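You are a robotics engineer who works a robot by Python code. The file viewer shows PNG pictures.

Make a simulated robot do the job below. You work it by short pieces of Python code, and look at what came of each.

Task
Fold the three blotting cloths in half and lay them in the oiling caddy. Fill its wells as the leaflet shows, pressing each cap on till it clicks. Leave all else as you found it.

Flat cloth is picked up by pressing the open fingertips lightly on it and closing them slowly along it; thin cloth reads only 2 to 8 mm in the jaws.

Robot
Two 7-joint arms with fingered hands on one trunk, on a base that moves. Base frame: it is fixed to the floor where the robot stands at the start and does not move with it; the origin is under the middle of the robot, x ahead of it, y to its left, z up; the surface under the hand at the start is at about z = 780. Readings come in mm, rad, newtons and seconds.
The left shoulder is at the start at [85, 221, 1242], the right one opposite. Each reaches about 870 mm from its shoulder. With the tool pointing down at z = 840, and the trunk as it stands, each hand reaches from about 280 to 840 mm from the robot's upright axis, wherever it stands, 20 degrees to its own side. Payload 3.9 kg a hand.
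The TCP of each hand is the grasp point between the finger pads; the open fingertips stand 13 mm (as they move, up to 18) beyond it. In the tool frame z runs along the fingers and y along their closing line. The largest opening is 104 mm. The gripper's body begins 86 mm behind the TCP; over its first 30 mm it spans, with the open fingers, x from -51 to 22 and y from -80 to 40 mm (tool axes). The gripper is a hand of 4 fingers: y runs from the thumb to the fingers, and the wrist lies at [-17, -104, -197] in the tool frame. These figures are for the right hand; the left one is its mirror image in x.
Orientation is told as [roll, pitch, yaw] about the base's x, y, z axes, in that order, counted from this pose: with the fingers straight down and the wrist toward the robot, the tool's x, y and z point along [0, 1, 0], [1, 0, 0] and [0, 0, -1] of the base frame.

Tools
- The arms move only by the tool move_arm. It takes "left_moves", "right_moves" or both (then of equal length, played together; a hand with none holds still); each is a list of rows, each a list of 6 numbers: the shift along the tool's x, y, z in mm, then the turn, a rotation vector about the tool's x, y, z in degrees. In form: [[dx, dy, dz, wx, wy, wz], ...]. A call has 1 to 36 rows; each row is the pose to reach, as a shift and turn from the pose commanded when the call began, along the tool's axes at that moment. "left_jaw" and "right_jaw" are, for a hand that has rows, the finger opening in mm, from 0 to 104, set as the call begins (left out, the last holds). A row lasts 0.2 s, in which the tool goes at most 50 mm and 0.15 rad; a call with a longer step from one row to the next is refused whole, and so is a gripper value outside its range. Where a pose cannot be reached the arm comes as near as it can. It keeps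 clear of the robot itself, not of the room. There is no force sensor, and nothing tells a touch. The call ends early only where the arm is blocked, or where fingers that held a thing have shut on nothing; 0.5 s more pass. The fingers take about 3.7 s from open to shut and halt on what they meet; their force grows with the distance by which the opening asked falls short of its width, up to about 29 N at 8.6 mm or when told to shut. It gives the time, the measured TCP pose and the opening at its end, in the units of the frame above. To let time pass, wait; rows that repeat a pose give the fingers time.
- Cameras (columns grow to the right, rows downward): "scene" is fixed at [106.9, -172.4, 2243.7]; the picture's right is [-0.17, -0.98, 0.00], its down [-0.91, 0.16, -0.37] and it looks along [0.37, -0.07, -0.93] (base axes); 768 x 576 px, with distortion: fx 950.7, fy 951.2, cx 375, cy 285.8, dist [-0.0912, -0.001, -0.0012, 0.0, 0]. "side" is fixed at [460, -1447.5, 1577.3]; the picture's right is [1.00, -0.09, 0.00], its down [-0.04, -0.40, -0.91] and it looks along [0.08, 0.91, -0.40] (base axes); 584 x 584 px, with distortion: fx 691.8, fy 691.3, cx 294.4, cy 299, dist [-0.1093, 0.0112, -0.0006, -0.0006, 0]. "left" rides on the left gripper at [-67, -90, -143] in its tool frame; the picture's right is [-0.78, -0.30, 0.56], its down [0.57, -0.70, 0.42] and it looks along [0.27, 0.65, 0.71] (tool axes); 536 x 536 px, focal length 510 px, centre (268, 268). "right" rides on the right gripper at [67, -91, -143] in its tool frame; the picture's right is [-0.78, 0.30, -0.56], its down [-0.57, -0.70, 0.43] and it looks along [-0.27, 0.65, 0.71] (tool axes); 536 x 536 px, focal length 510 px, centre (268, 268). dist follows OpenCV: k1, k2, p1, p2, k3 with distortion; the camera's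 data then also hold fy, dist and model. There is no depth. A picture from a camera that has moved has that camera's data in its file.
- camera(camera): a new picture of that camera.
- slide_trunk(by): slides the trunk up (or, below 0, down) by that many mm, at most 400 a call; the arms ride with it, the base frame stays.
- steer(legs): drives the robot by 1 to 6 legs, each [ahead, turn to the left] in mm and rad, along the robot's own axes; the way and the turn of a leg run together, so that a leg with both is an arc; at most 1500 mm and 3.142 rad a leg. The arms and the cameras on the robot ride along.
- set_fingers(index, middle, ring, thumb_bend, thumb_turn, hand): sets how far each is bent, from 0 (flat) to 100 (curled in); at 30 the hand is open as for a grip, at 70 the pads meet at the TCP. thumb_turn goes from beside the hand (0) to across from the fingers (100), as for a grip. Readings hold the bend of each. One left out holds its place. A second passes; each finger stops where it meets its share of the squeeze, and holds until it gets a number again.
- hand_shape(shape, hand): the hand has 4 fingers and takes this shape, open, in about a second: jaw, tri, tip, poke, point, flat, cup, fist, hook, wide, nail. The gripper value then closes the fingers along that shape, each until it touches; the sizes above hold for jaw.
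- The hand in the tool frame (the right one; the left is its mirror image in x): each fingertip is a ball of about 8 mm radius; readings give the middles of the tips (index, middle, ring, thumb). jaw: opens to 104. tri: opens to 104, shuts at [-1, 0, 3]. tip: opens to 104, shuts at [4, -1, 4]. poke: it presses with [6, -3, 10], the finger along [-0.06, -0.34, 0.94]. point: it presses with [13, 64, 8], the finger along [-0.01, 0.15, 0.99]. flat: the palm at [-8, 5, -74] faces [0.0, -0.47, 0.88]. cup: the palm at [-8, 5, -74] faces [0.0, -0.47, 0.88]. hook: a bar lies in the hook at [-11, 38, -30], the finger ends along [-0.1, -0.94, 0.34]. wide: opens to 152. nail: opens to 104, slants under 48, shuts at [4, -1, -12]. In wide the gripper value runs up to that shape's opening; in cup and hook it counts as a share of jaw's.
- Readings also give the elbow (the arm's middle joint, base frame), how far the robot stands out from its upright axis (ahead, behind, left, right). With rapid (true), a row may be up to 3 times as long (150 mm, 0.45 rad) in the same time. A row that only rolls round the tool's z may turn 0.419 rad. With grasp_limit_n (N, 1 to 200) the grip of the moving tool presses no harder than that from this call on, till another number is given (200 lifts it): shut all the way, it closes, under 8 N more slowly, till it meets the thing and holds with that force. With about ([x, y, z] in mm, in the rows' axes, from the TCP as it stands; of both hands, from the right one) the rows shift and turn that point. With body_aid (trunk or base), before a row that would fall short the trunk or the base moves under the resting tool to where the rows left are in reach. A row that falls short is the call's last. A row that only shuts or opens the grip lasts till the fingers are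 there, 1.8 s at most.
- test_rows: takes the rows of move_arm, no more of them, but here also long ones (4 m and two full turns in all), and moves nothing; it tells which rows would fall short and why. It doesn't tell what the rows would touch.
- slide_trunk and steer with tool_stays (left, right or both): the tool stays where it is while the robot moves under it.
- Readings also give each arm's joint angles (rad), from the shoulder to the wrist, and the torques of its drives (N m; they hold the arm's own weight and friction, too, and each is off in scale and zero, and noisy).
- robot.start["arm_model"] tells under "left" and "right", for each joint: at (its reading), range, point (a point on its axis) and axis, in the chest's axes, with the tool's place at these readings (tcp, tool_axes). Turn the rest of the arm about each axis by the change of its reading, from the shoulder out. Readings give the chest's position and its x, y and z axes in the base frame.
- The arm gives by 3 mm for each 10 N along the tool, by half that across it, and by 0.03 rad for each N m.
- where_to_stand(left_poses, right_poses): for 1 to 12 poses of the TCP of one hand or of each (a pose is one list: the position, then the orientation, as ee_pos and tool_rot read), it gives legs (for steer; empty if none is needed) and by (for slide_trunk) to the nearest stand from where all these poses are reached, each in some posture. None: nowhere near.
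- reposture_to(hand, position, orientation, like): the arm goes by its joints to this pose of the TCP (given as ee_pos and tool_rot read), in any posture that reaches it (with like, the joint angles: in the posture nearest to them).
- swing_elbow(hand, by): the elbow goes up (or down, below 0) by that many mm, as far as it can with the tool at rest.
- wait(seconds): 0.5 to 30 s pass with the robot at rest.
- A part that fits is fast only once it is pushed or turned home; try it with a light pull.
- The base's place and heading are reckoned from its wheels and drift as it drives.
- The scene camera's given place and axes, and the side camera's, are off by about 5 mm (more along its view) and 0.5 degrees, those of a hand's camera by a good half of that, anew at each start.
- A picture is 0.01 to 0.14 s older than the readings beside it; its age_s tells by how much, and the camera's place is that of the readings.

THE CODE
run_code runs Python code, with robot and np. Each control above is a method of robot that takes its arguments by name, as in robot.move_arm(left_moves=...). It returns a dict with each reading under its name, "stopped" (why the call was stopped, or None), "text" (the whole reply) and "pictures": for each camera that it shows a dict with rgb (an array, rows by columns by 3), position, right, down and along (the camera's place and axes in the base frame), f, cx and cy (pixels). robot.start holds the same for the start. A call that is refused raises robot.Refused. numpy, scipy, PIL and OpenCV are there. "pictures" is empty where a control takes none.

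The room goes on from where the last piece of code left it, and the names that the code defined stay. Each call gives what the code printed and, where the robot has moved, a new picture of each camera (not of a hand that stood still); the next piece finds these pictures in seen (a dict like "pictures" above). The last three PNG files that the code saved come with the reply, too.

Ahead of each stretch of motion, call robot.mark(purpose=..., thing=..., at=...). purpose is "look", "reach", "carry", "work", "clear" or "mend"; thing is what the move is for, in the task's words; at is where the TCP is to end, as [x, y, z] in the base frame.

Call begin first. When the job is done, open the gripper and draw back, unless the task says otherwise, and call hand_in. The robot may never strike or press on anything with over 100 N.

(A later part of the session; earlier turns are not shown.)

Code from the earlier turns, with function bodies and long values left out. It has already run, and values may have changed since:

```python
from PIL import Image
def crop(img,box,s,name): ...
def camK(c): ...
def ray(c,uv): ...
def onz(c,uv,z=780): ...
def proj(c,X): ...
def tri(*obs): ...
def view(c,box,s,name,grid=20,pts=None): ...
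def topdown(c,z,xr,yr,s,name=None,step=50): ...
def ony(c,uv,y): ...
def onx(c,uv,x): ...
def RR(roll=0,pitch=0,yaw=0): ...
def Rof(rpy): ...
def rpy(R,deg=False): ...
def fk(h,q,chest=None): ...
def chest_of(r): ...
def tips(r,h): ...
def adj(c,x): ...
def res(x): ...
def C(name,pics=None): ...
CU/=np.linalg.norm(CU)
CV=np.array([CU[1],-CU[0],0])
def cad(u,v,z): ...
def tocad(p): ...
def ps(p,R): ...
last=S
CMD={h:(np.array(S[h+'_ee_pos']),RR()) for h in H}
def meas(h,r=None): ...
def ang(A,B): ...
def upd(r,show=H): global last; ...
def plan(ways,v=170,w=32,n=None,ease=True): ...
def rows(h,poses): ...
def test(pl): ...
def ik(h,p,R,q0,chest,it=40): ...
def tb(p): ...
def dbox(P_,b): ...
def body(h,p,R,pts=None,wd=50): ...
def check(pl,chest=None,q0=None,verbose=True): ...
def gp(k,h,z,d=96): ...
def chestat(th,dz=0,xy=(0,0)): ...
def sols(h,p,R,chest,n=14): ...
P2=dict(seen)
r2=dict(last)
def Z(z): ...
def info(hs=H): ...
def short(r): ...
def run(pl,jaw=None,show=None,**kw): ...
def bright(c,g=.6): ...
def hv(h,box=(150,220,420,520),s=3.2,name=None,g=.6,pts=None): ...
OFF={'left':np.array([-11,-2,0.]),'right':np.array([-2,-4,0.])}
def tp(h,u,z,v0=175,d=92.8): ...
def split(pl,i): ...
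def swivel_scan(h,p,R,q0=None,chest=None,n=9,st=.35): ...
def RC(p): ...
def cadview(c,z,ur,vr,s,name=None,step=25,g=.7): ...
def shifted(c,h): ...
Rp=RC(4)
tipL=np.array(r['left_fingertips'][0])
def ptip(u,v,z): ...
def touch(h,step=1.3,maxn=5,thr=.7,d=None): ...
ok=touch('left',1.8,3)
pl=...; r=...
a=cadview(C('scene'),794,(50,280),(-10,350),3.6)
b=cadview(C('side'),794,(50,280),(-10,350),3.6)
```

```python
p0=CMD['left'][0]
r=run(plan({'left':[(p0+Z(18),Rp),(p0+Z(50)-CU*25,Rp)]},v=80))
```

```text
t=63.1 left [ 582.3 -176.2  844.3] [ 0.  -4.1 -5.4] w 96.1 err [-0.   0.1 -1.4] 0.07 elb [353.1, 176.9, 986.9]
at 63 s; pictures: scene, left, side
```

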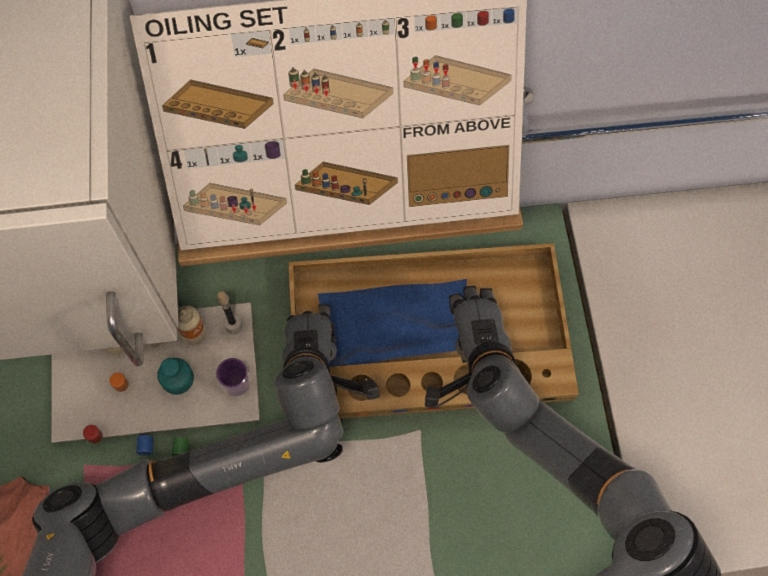

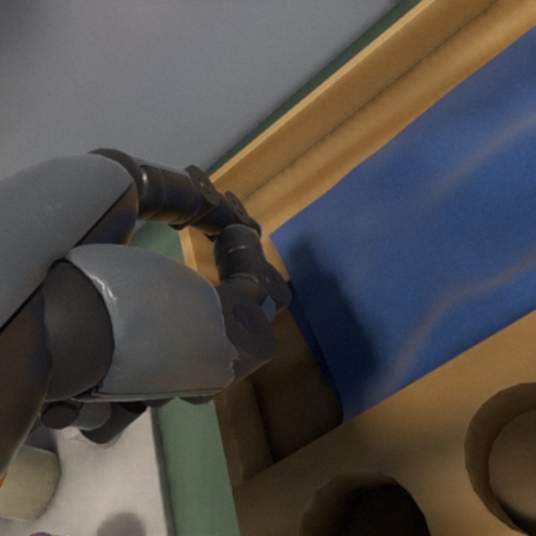

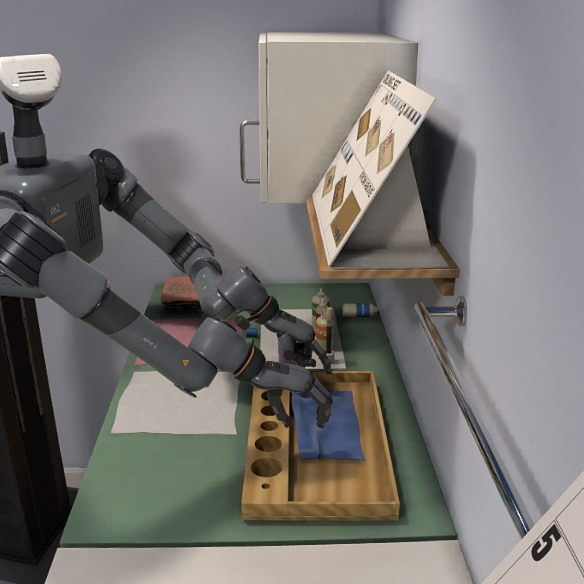

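```python
a=cadview(C('scene'),794,(50,280),(-10,200),4)
b=cadview(C('side'),794,(50,280),(-10,200),4)
Image.fromarray(np.hstack([a,b])).save('a.png')
cadview(shifted(seen['left'],'left'),794,(50,280),(-10,200),4.5,'b.png',g=.45)
view(bright(seen['side']),(280,365,380,475),10,'c.png',10);
```

```text
at 63 s; pictures: a.png, b.png, c.png
```

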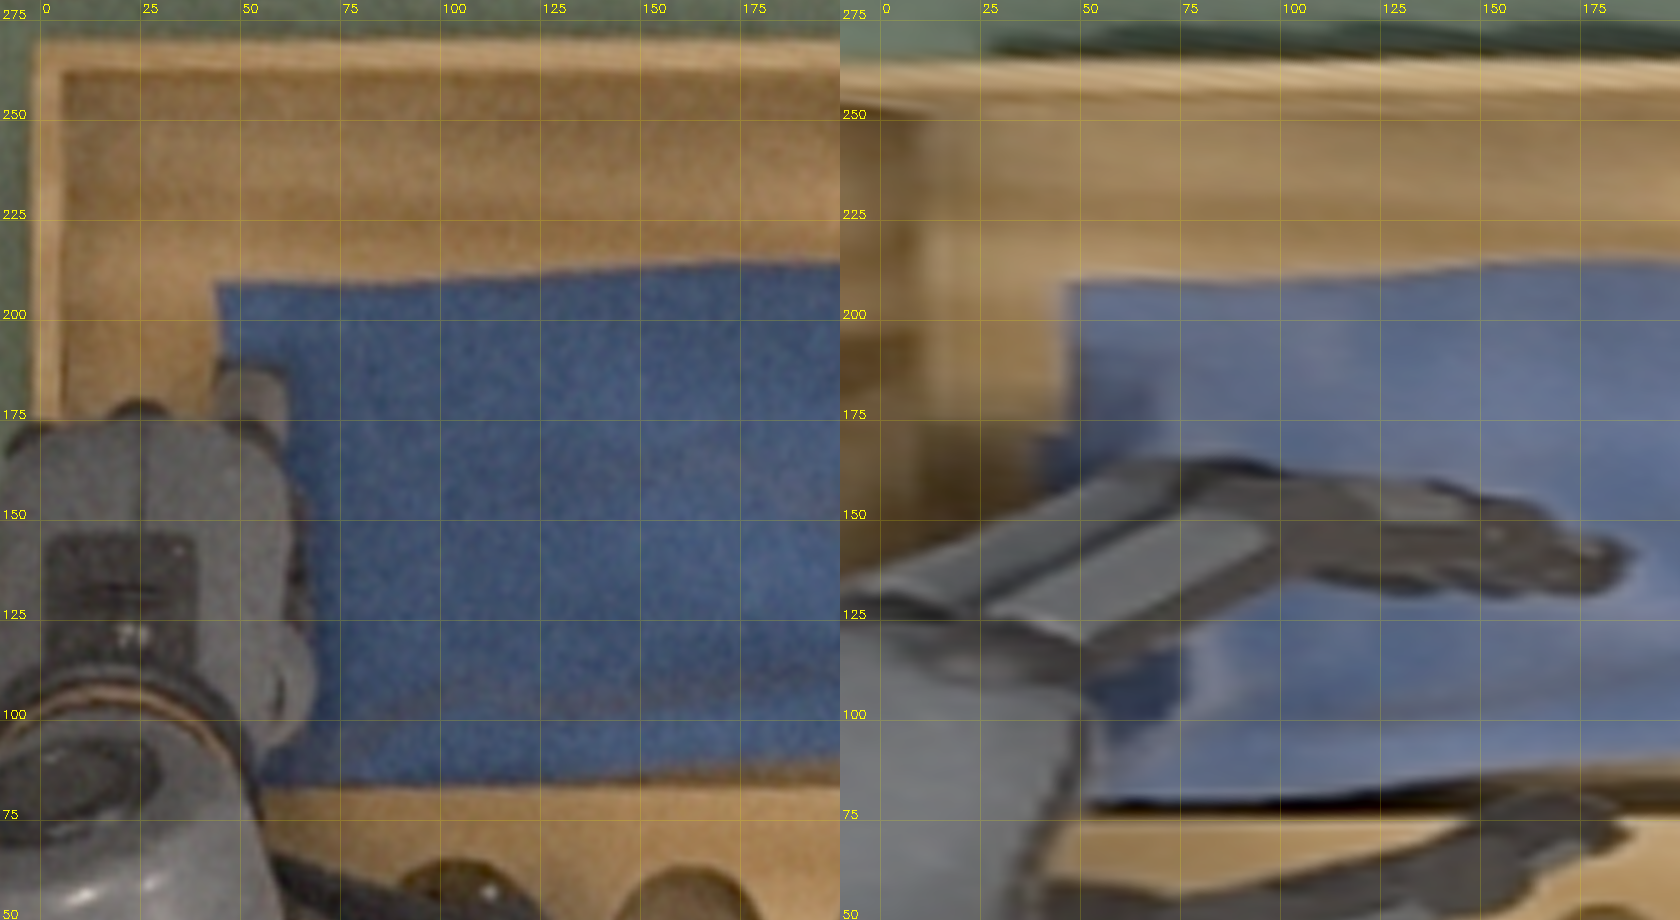

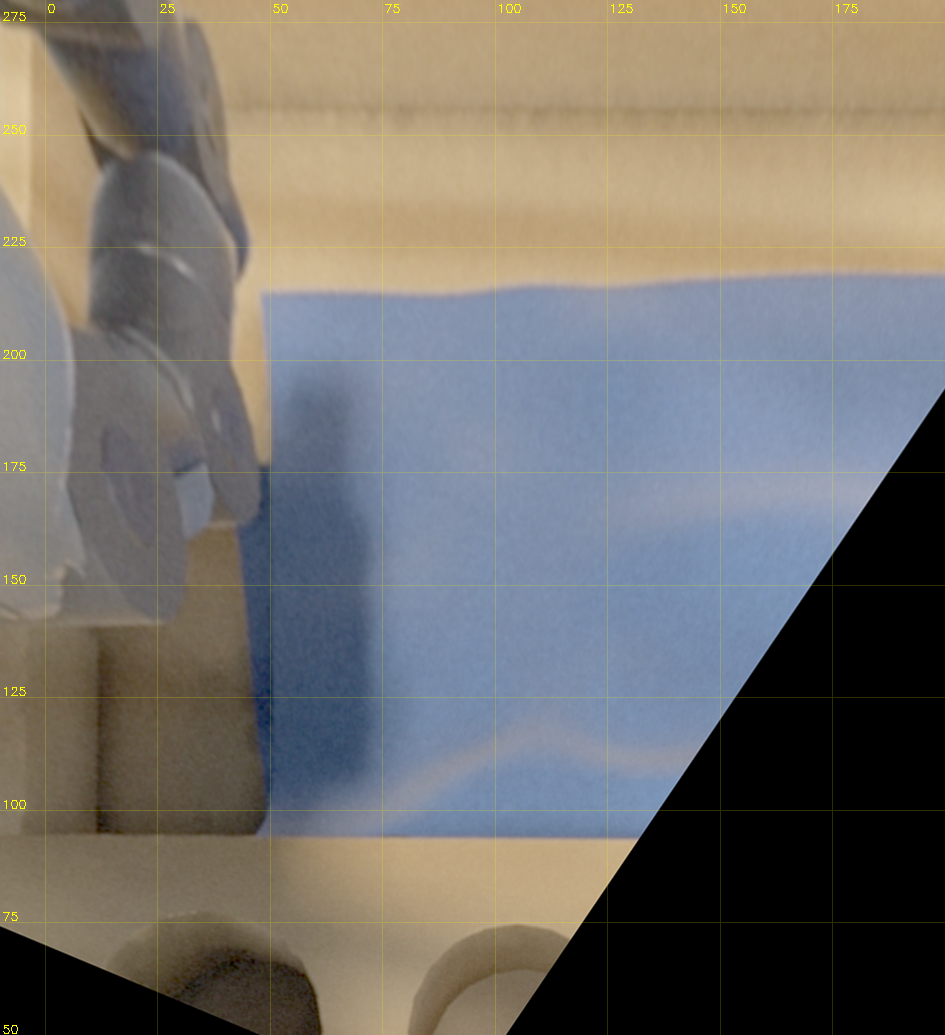

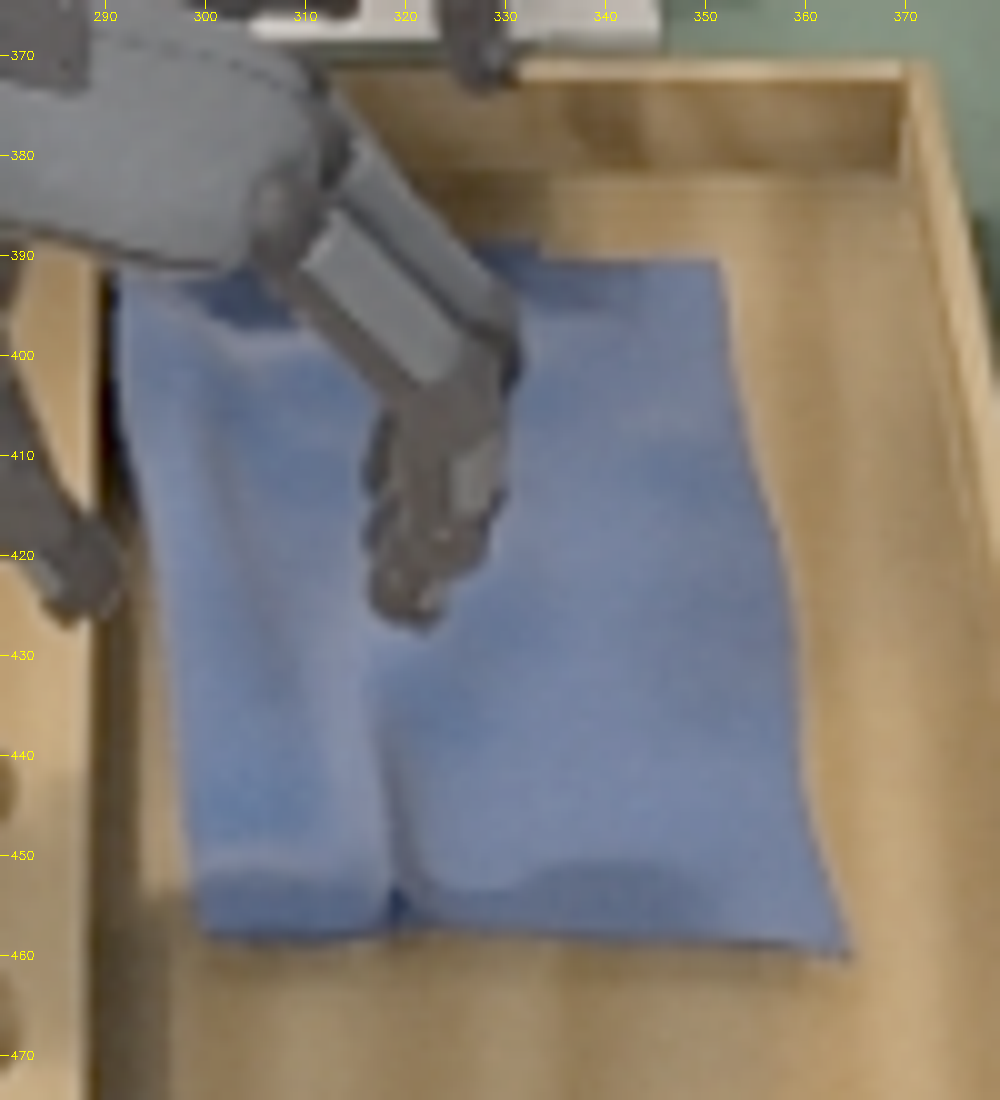

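```python
rP2=r2
view(bright(P2['left'],.5),(180,250,340,520),4.5,'a.png',10,proj(P2['left'],tips(r2,'left')))
view(bright(P2['right'],.5),(180,250,340,520),4.5,'b.png',10,proj(P2['right'],tips(r2,'right')))
a=np.array(Image.open('a.png'));b=np.array(Image.open('b.png'));Image.fromarray(np.hstack([a,b])).save('a.png')
print(proj(P2['left'],tips(r2,'left')),proj(P2['right'],tips(r2,'right')))
view(bright(seen['left'],.4),(200,180,380,440),4.5,'b.png',10,proj(seen['left'],tips(last,'left')))
```

```text
[[269.7 285.2]
 [232.5 315. ]
 [184.6 341.7]
 [310.4 461.1]] [[265.4 290. ]
 [306.2 315.7]
 [350.1 342.5]
 [227.6 460.4]]
at 63 s; pictures: a.png, b.png
```

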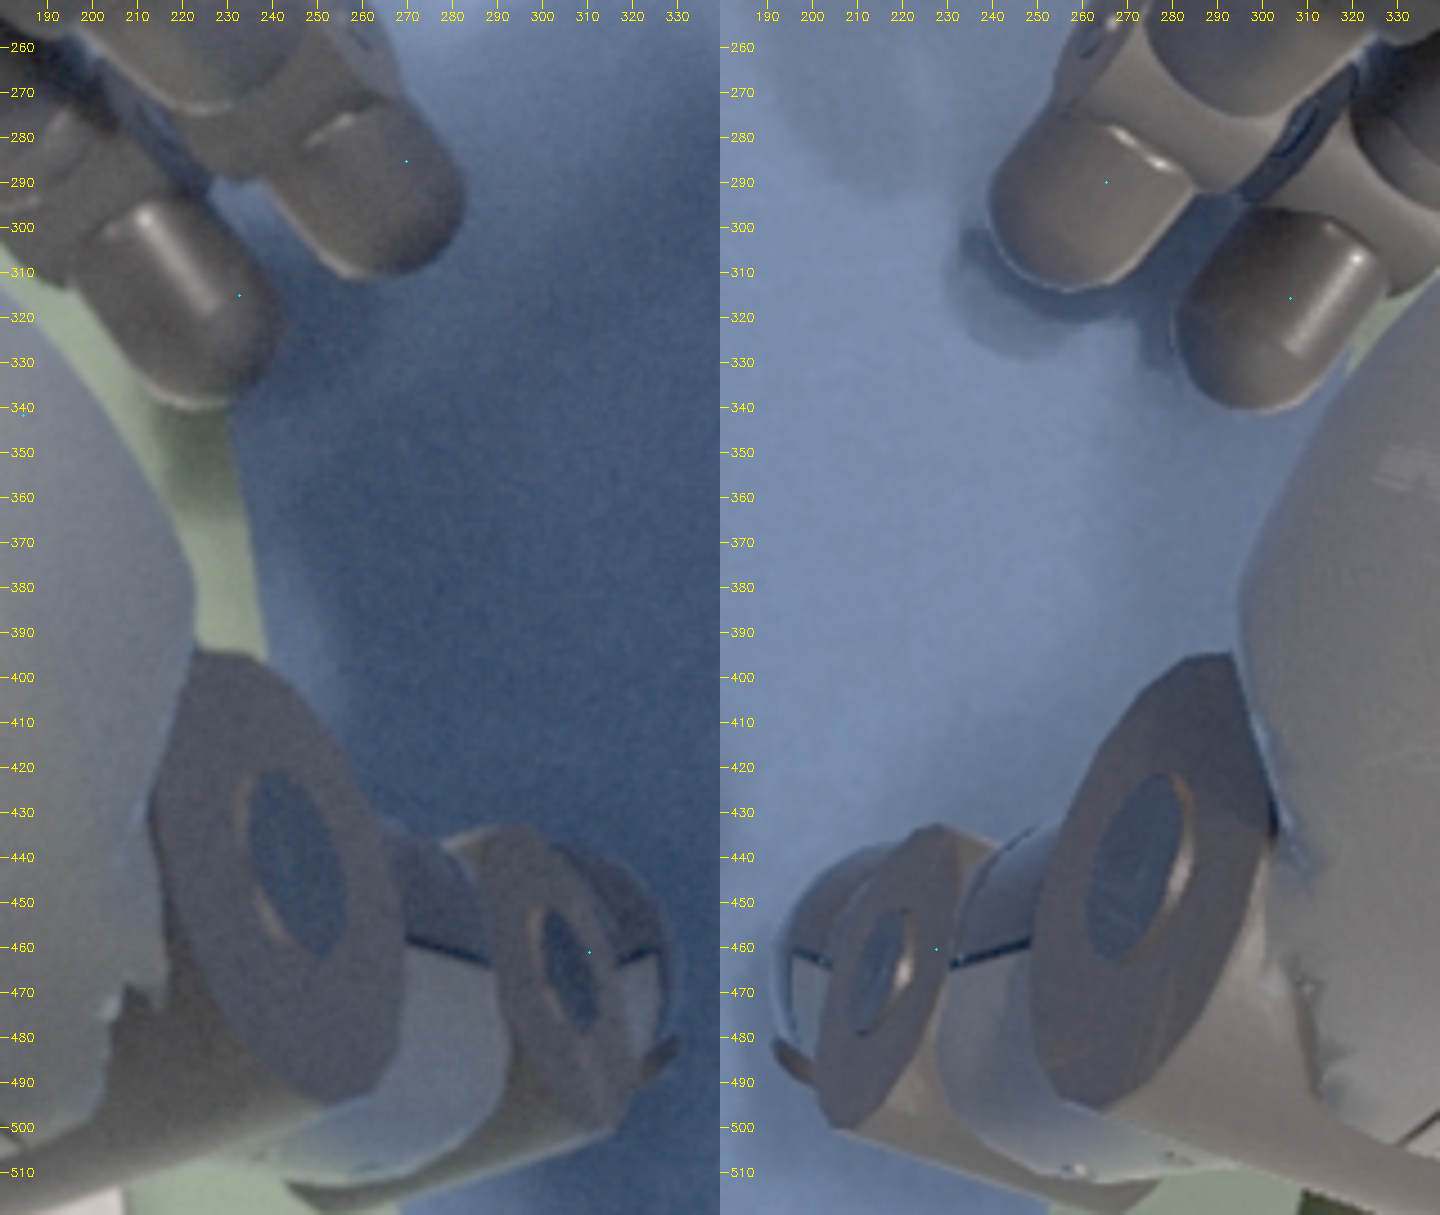

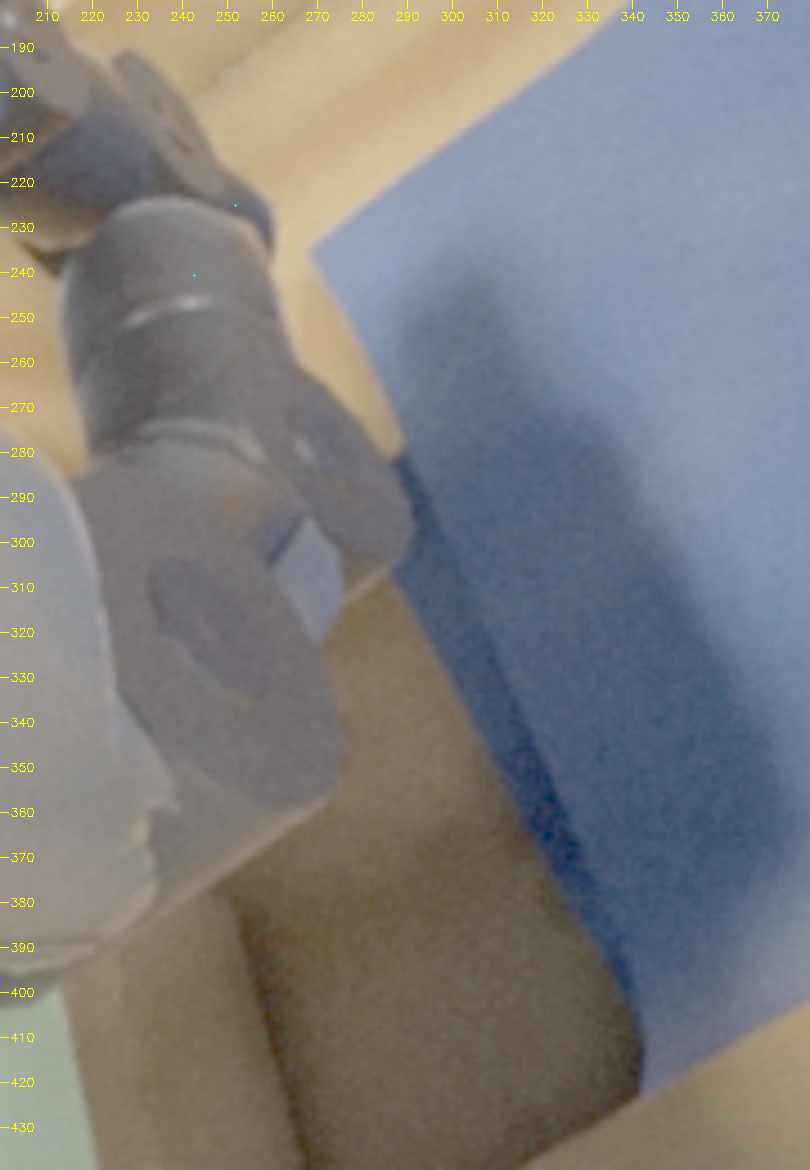

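```python
DPP={'left':(-10,.5),'right':(-4,0)}
def HC(h,pics=None):
    c=dict((pics or seen)[h]);c['cx']=c['cx']+DPP[h][0];c['cy']=c['cy']+DPP[h][1];return c
X=onz(HC('left'),(292,304),791);print(X,tocad(X-OFF['left']),tocad(onz(HC('left'),(268,235),791)-OFF['left']))
tipL=np.array(last['left_fingertips'][0])
base=X*[1,1,0]-Rp@tipL
pl=plan({'left':[(base+Z(816),Rp),(base+Z(803),Rp)]},v=70)
r=run(pl);print(tips(r,'left')[0])
ok=touch('left',1.6,4)
```

```text
[ 642.6 -183.   791. ] [161.3  49.8 791. ] [213.7  52.6 791. ]
t=64.5 left [ 581.4 -163.3  797.8] [ 0.  -4.  -5.3] w 96.1 err [ 0.2  0.1 -1.3] 0.09 elb [343.0, 190.0, 978.0]
[ 642.9 -182.7  801.7]
left z [ 581.5 -163.8  796.4] give 0.2 [30.0, 100.0, 100.0, 100.0, 87.0] [14.13, -2.04, 5.9, 6.38, -1.39, 0.32, 0.02]
left z [ 581.4 -163.8  795.6] give 1.0 [29.0, 100.0, 100.0, 100.0, 87.0] [12.97, -1.41, 5.07, 6.02, -1.08, 0.27, -0.03]
at 65 s; pictures: scene, left, side
```

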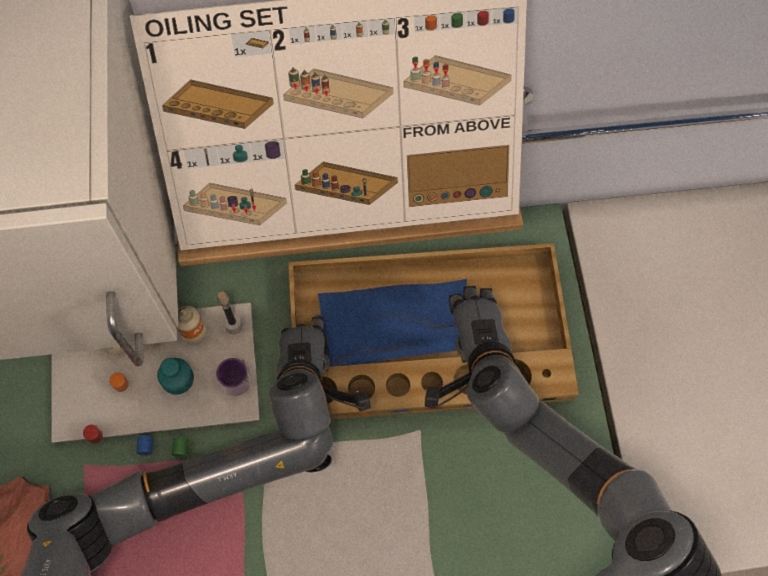

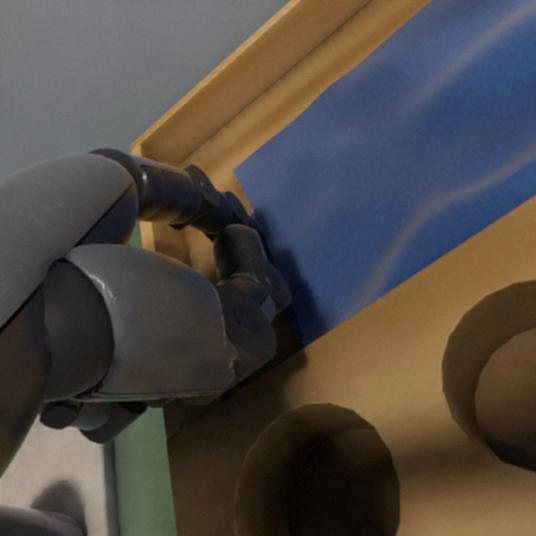

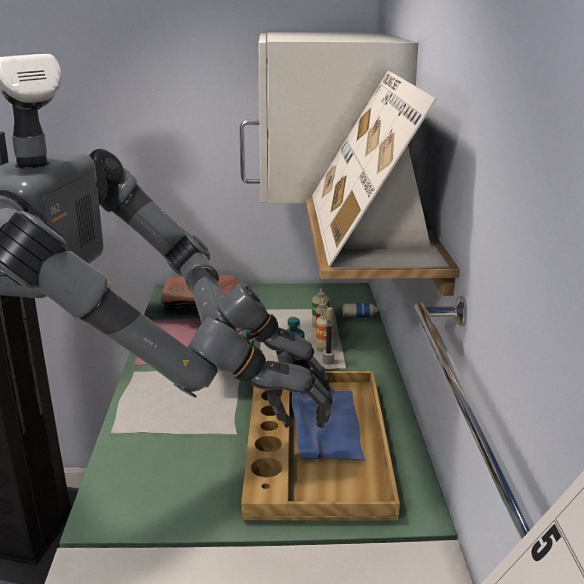

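```python
p0=CMD['left'][0]
r=run(plan({'left':[(p0+CU*24-CV*1,Rp)]},v=35))
p0=CMD['left'][0]
r=run(plan({'left':[(p0+Z(20),Rp),(cad(195,68,838)+OFF['left'],RC(0))]},v=110))
r=upd(robot.hand_shape(shape='jaw',hand='left'),['left']) if False else None
```

```text
t=66.8 left [ 605.1 -164.8  795.6] [ 0.  -4.3 -5.4] w 96.1 err [-0.1 -0.1 -0.3] 0.3 elb [348.0, 182.0, 982.9]
t=68.7 left [ 674.4 -204.9  836.2] [ 0.3 -0.1 -5.5] w 0.0 err [-0.1 -0.7 -1.8] 0.33 elb [378.9, 113.0, 1033.8]
at 69 s; pictures: scene, left, side
```

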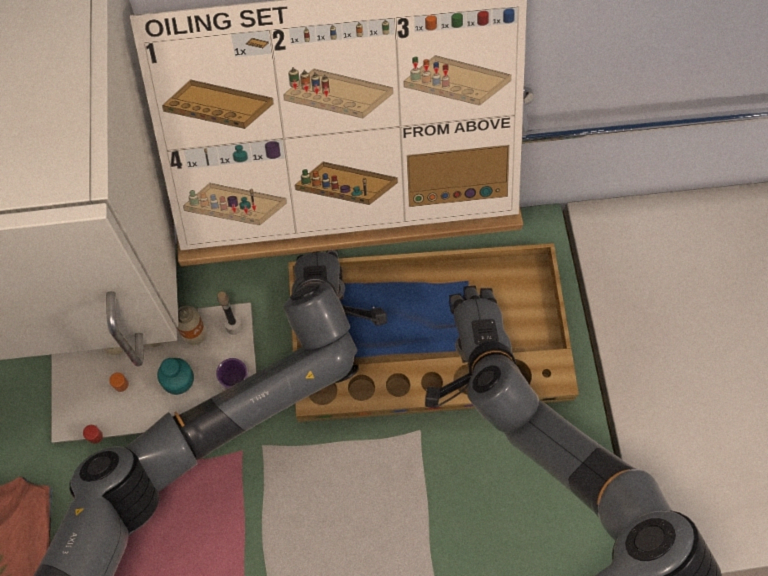

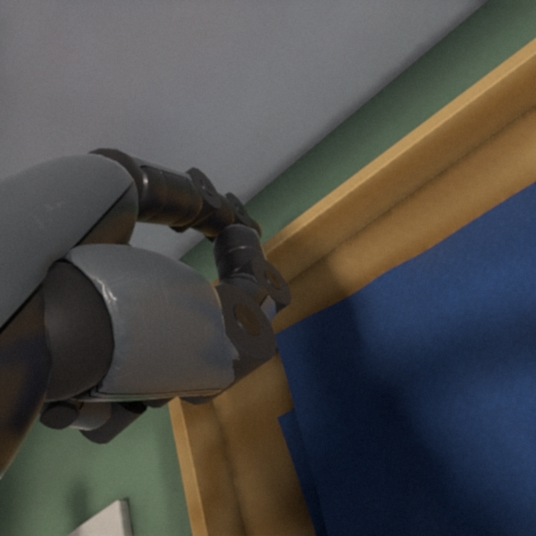

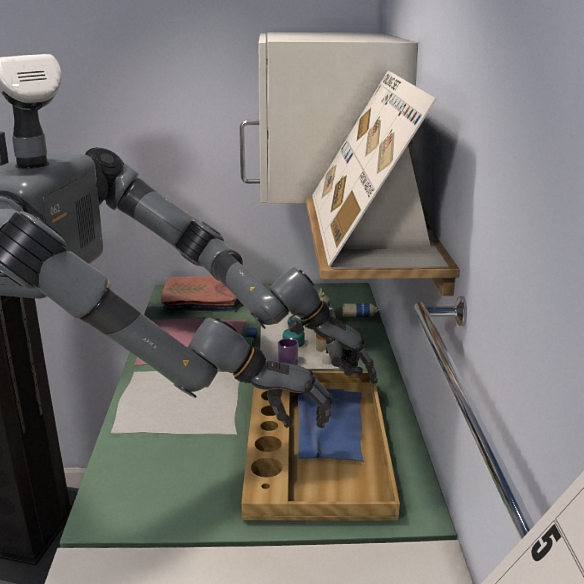

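```python
def cv2s(ur=(50,280),vr=(-10,200),s=4,z=794,name='a.png'):
    a=cadview(C('scene'),z,ur,vr,s);b=cadview(C('side'),z,ur,vr,s)
    Image.fromarray(np.hstack([a,b]) if vr[1]-vr[0]<260 else np.vstack([a,b])).save(name)
cv2s()
cadview(shifted(HC('left'),'left'),792,(50,280),(-10,200),4.5,'b.png',g=.45)
view(bright(seen['side']),(280,345,380,475),8,'c.png',10);
```

```text
at 69 s; pictures: a.png, b.png, c.png
```

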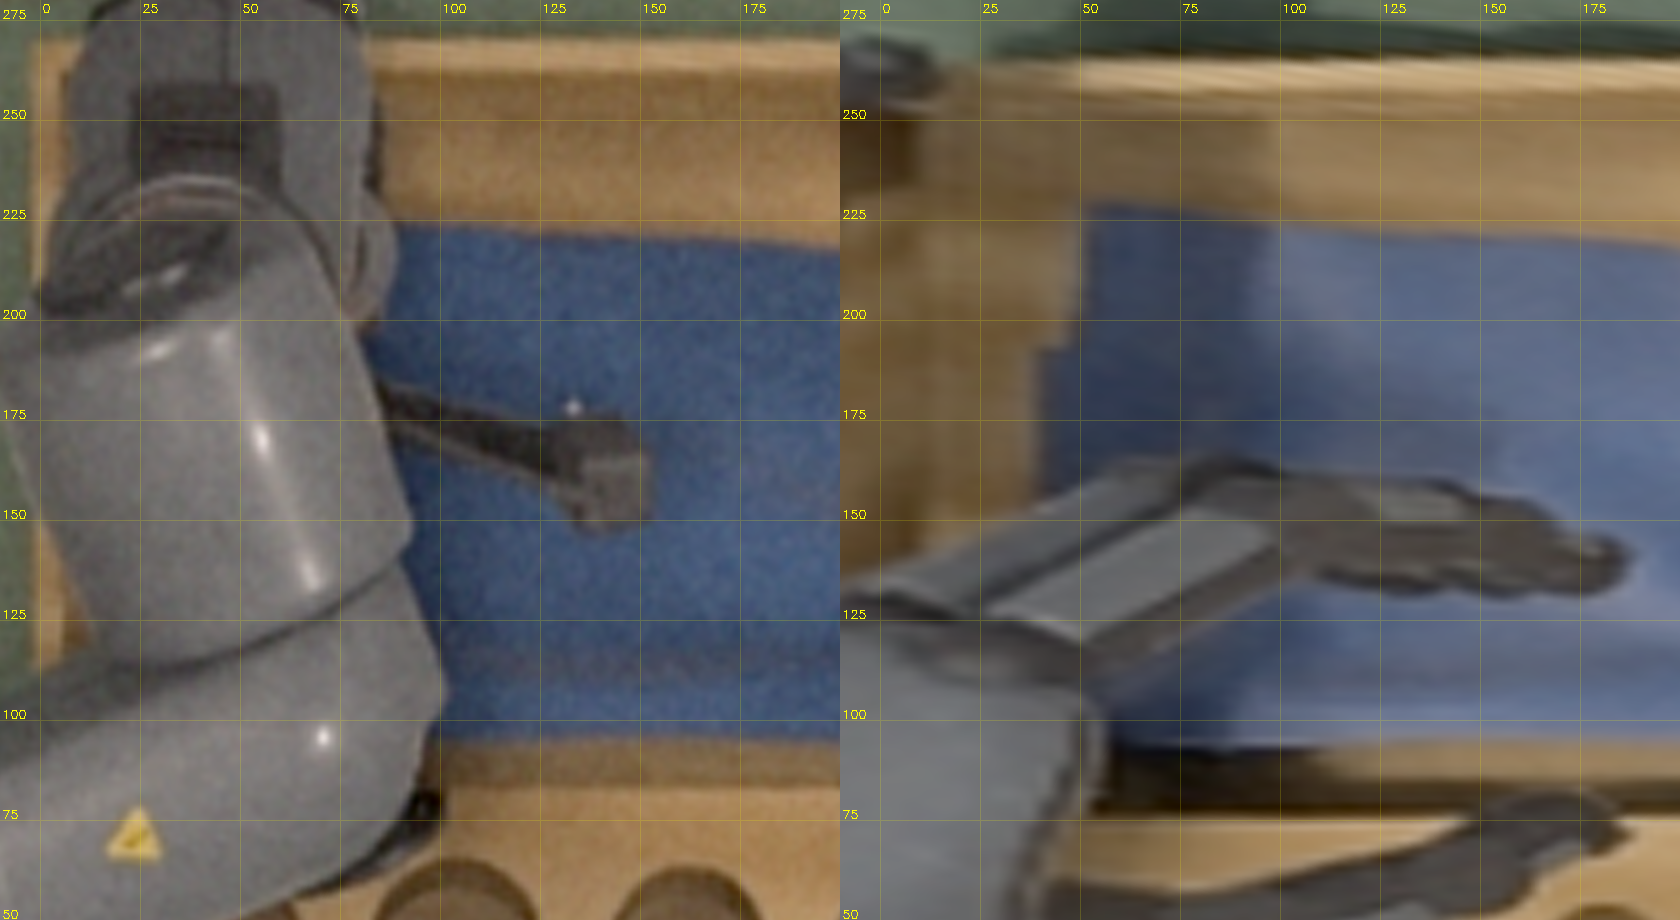

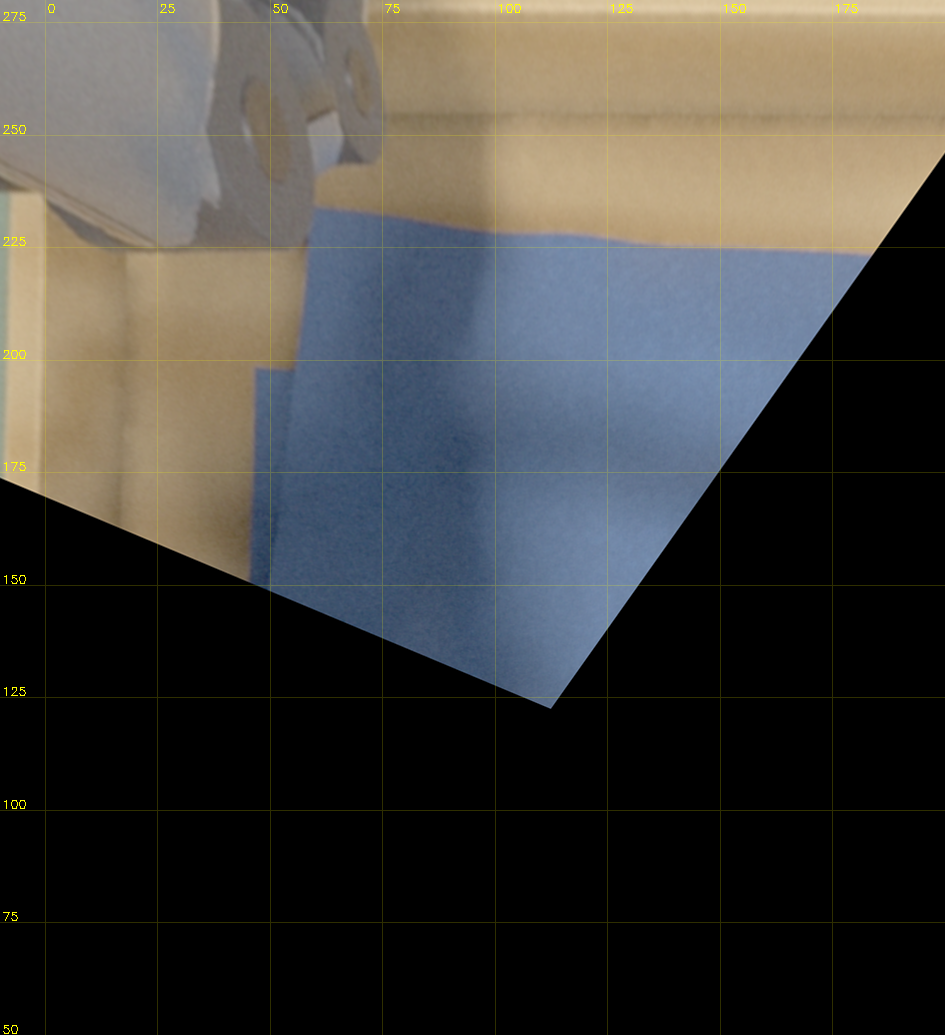

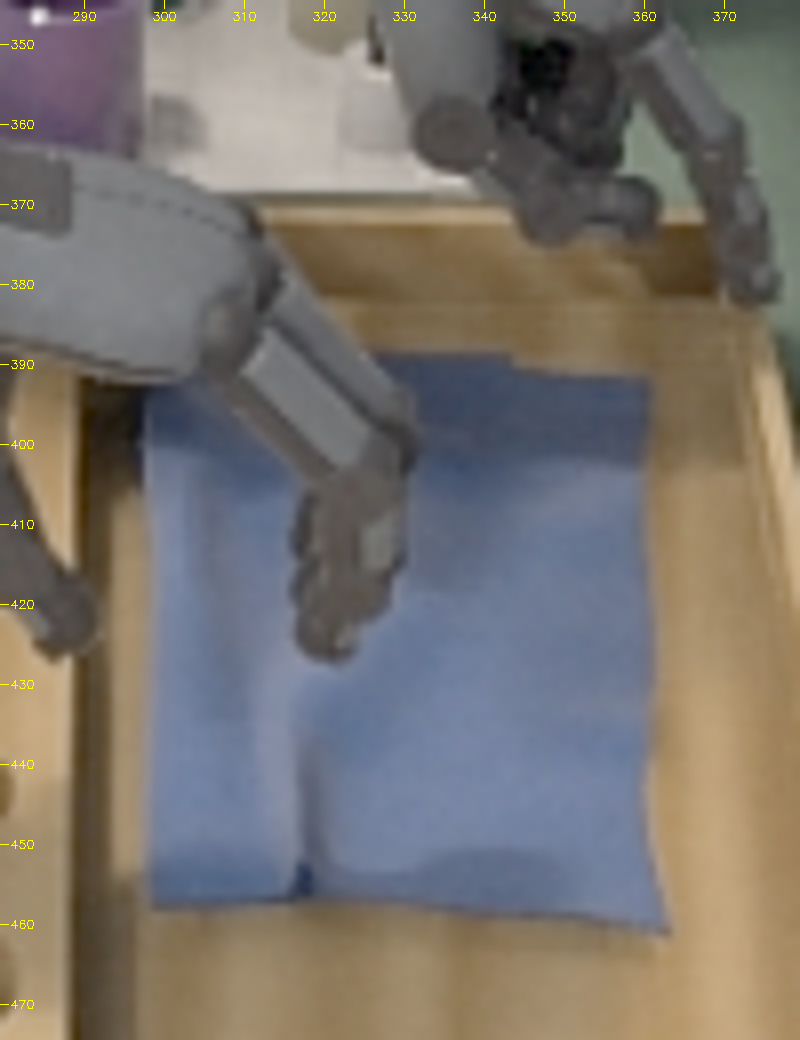

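```python
r=upd(robot.hand_shape(shape='jaw',hand='left'),['left'])
Rq=RC(-2)
def LP(u,v,z): return cad(u,v,z)+OFF['left']
pl={'left':[(LP(195+10*min(1,i/10),68+8*min(1,i/10),838-max(0,i-8)*3.5),Rq) for i in range(1,15)]+[(LP(205,76,z),Rq) for z in(813,809.5,808)]}
test(pl);r=run(pl,jaw=22);info(['left'])
ok=touch('left',1.3,4,thr=.6)
```

```text
t=69.6 left [ 674.5 -204.6  836.7] [ 0.2 -0.2 -5.5] w 91.5 err [-0.  -0.4 -1.3] 0.28 elb [378.9, 113.0, 1033.8]
test 17 every row is in reach
left fingertips at the last pose, as now bent (base frame): [[741.0, -231.0, 803.0], [740.0, -208.0, 800.0], [742.0, -185.0, 804.0], [626.0, -209.0, 807.0]]
t=73.5 left [ 684.  -213.5  806.3] [-0.1  2.  -5.5] w 21.4 err [ 0.3 -0.4 -1.7] 0.18 elb [372.9, 86.2, 1040.0]
left [[-8.4, 18.4, 4.3], [11.2, 18.8, 5.0], [29.7, 19.2, 0.8], [-0.4, -18.7, 2.5]] [61.0, 62.0, 61.0, 62.0, 100.0] tq [18.31, 0.13, 4.0, 4.88, -1.35, 0.48, -0.08]
left z [ 684.2 -213.7  805.4] give 0.4 [62.0, 62.0, 61.0, 62.0, 100.0] [18.35, 0.21, 3.78, 5.38, -1.17, 0.22, -0.02]
left z [ 683.4 -213.8  805.1] give 1.4 [61.0, 62.0, 61.0, 62.0, 100.0] [17.62, 0.42, 4.13, 4.66, -1.01, 0.06, 0.0]
at 74 s; pictures: scene, left, side
```

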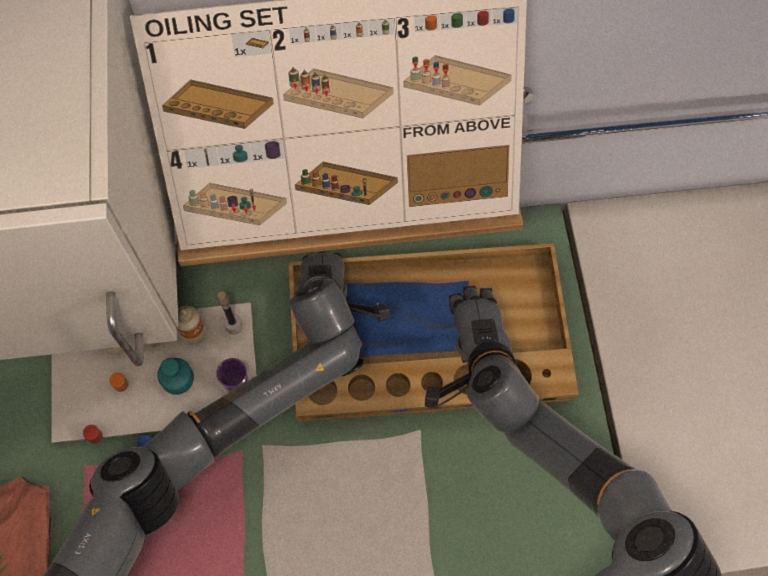

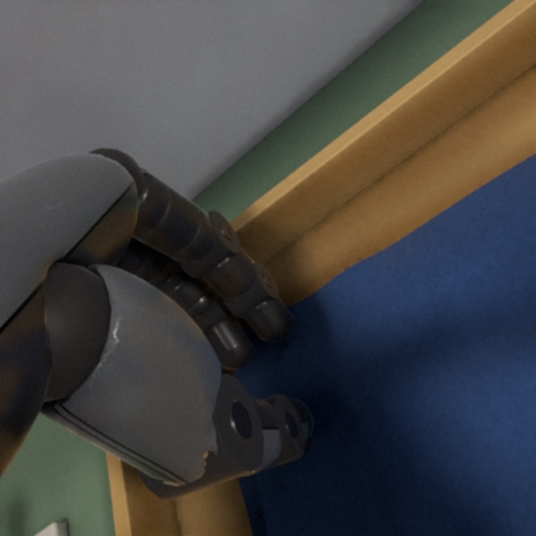

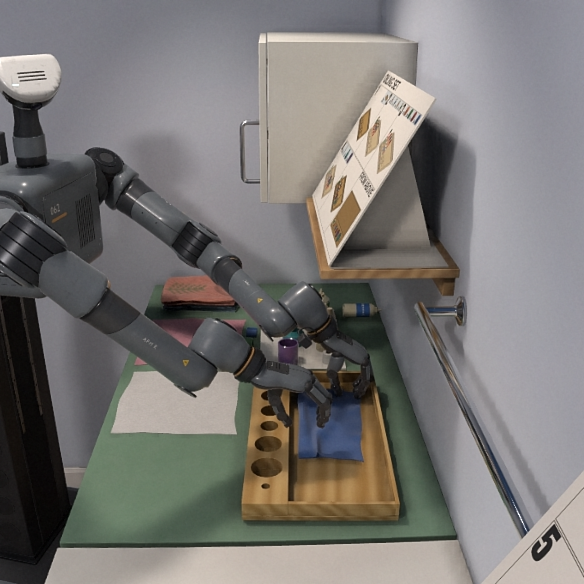

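```python
Rq=RC(1.0);p0=CMD['left'][0]-Z(.6)
r=run({'left':[(p0,Rq)]*2});info(['left'])
try:
    r=run({'left':[(p0,Rq)]*5},jaw=0,grasp_limit_n=7)
except RuntimeError: pass
info(['left'])
```

```text
t=75.0 left [ 683.3 -214.2  805.3] [ 0.2 -0.9 -5.5] w 21.4 err [-0.4 -1.1  0.5] 0.24 elb [371.1, 92.0, 1034.0]
left [[-8.4, 18.4, 4.3], [11.2, 18.8, 5.0], [29.7, 19.2, 0.8], [0.0, -20.8, 3.3]] [61.0, 62.0, 61.0, 62.0, 100.0] tq [15.49, 0.63, 4.04, 4.54, -0.94, 0.01, -0.09]
t=77.6 left [ 683.1 -214.3  805.1] [ 0.2 -0.9 -5.5] w 0.0 err [-0.6 -1.2  0.3] 0.24 elb [371.1, 92.0, 1034.0]
left [[-7.1, 2.7, 4.9], [10.6, 1.5, 4.6], [29.2, 0.5, 0.4], [1.8, -6.0, 3.0]] [70.0, 71.0, 72.0, 70.0, 100.0] tq [16.28, 0.8, 4.1, 4.2, -0.93, 0.11, -0.1]
at 78 s; pictures: scene, left, side
```

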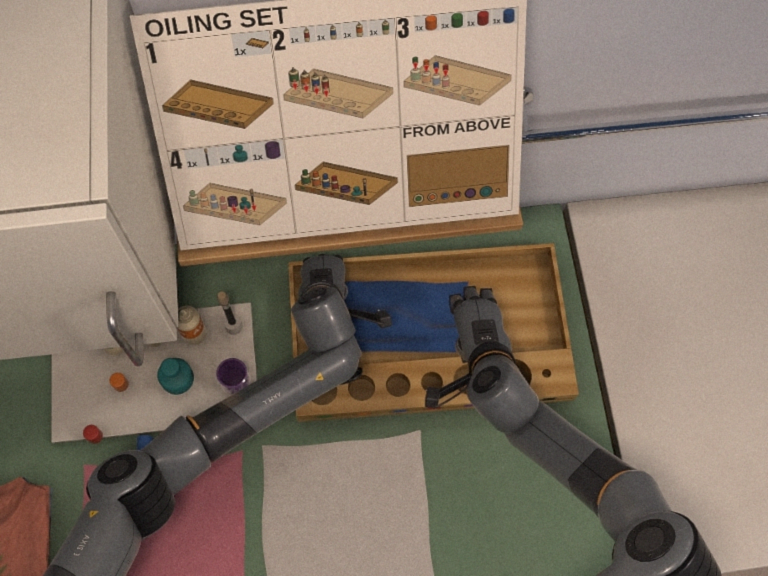

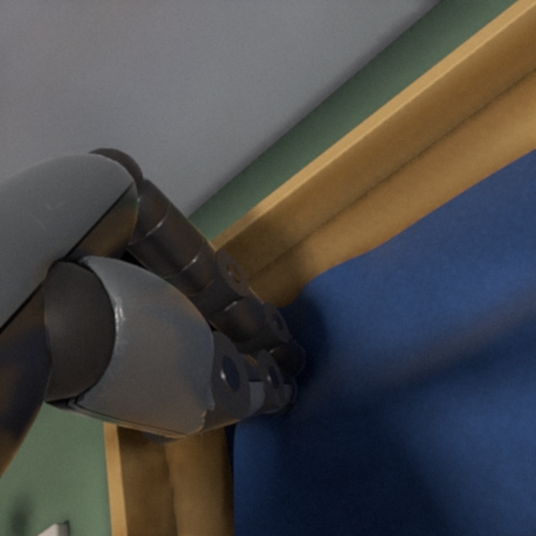

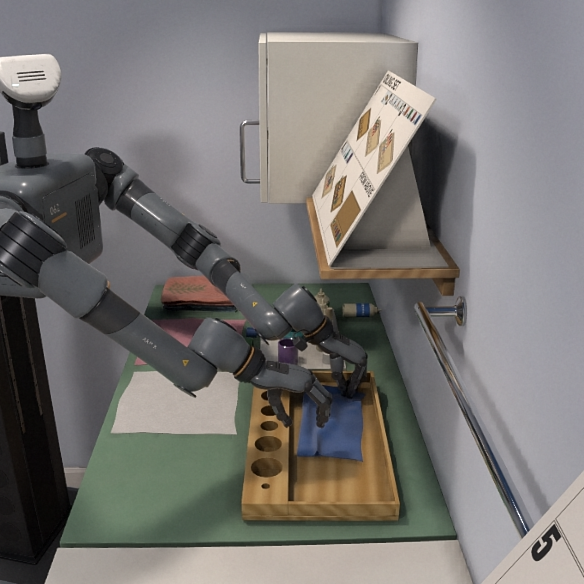

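```python
cv2s()
view(bright(seen['left'],.35),(180,220,460,536),3.5,'b.png',20,proj(HC('left'),tips(last,'left')))
view(bright(seen['side'],.5),(280,345,380,475),8,'c.png',10);
```

```text
at 78 s; pictures: a.png, b.png, c.png
```

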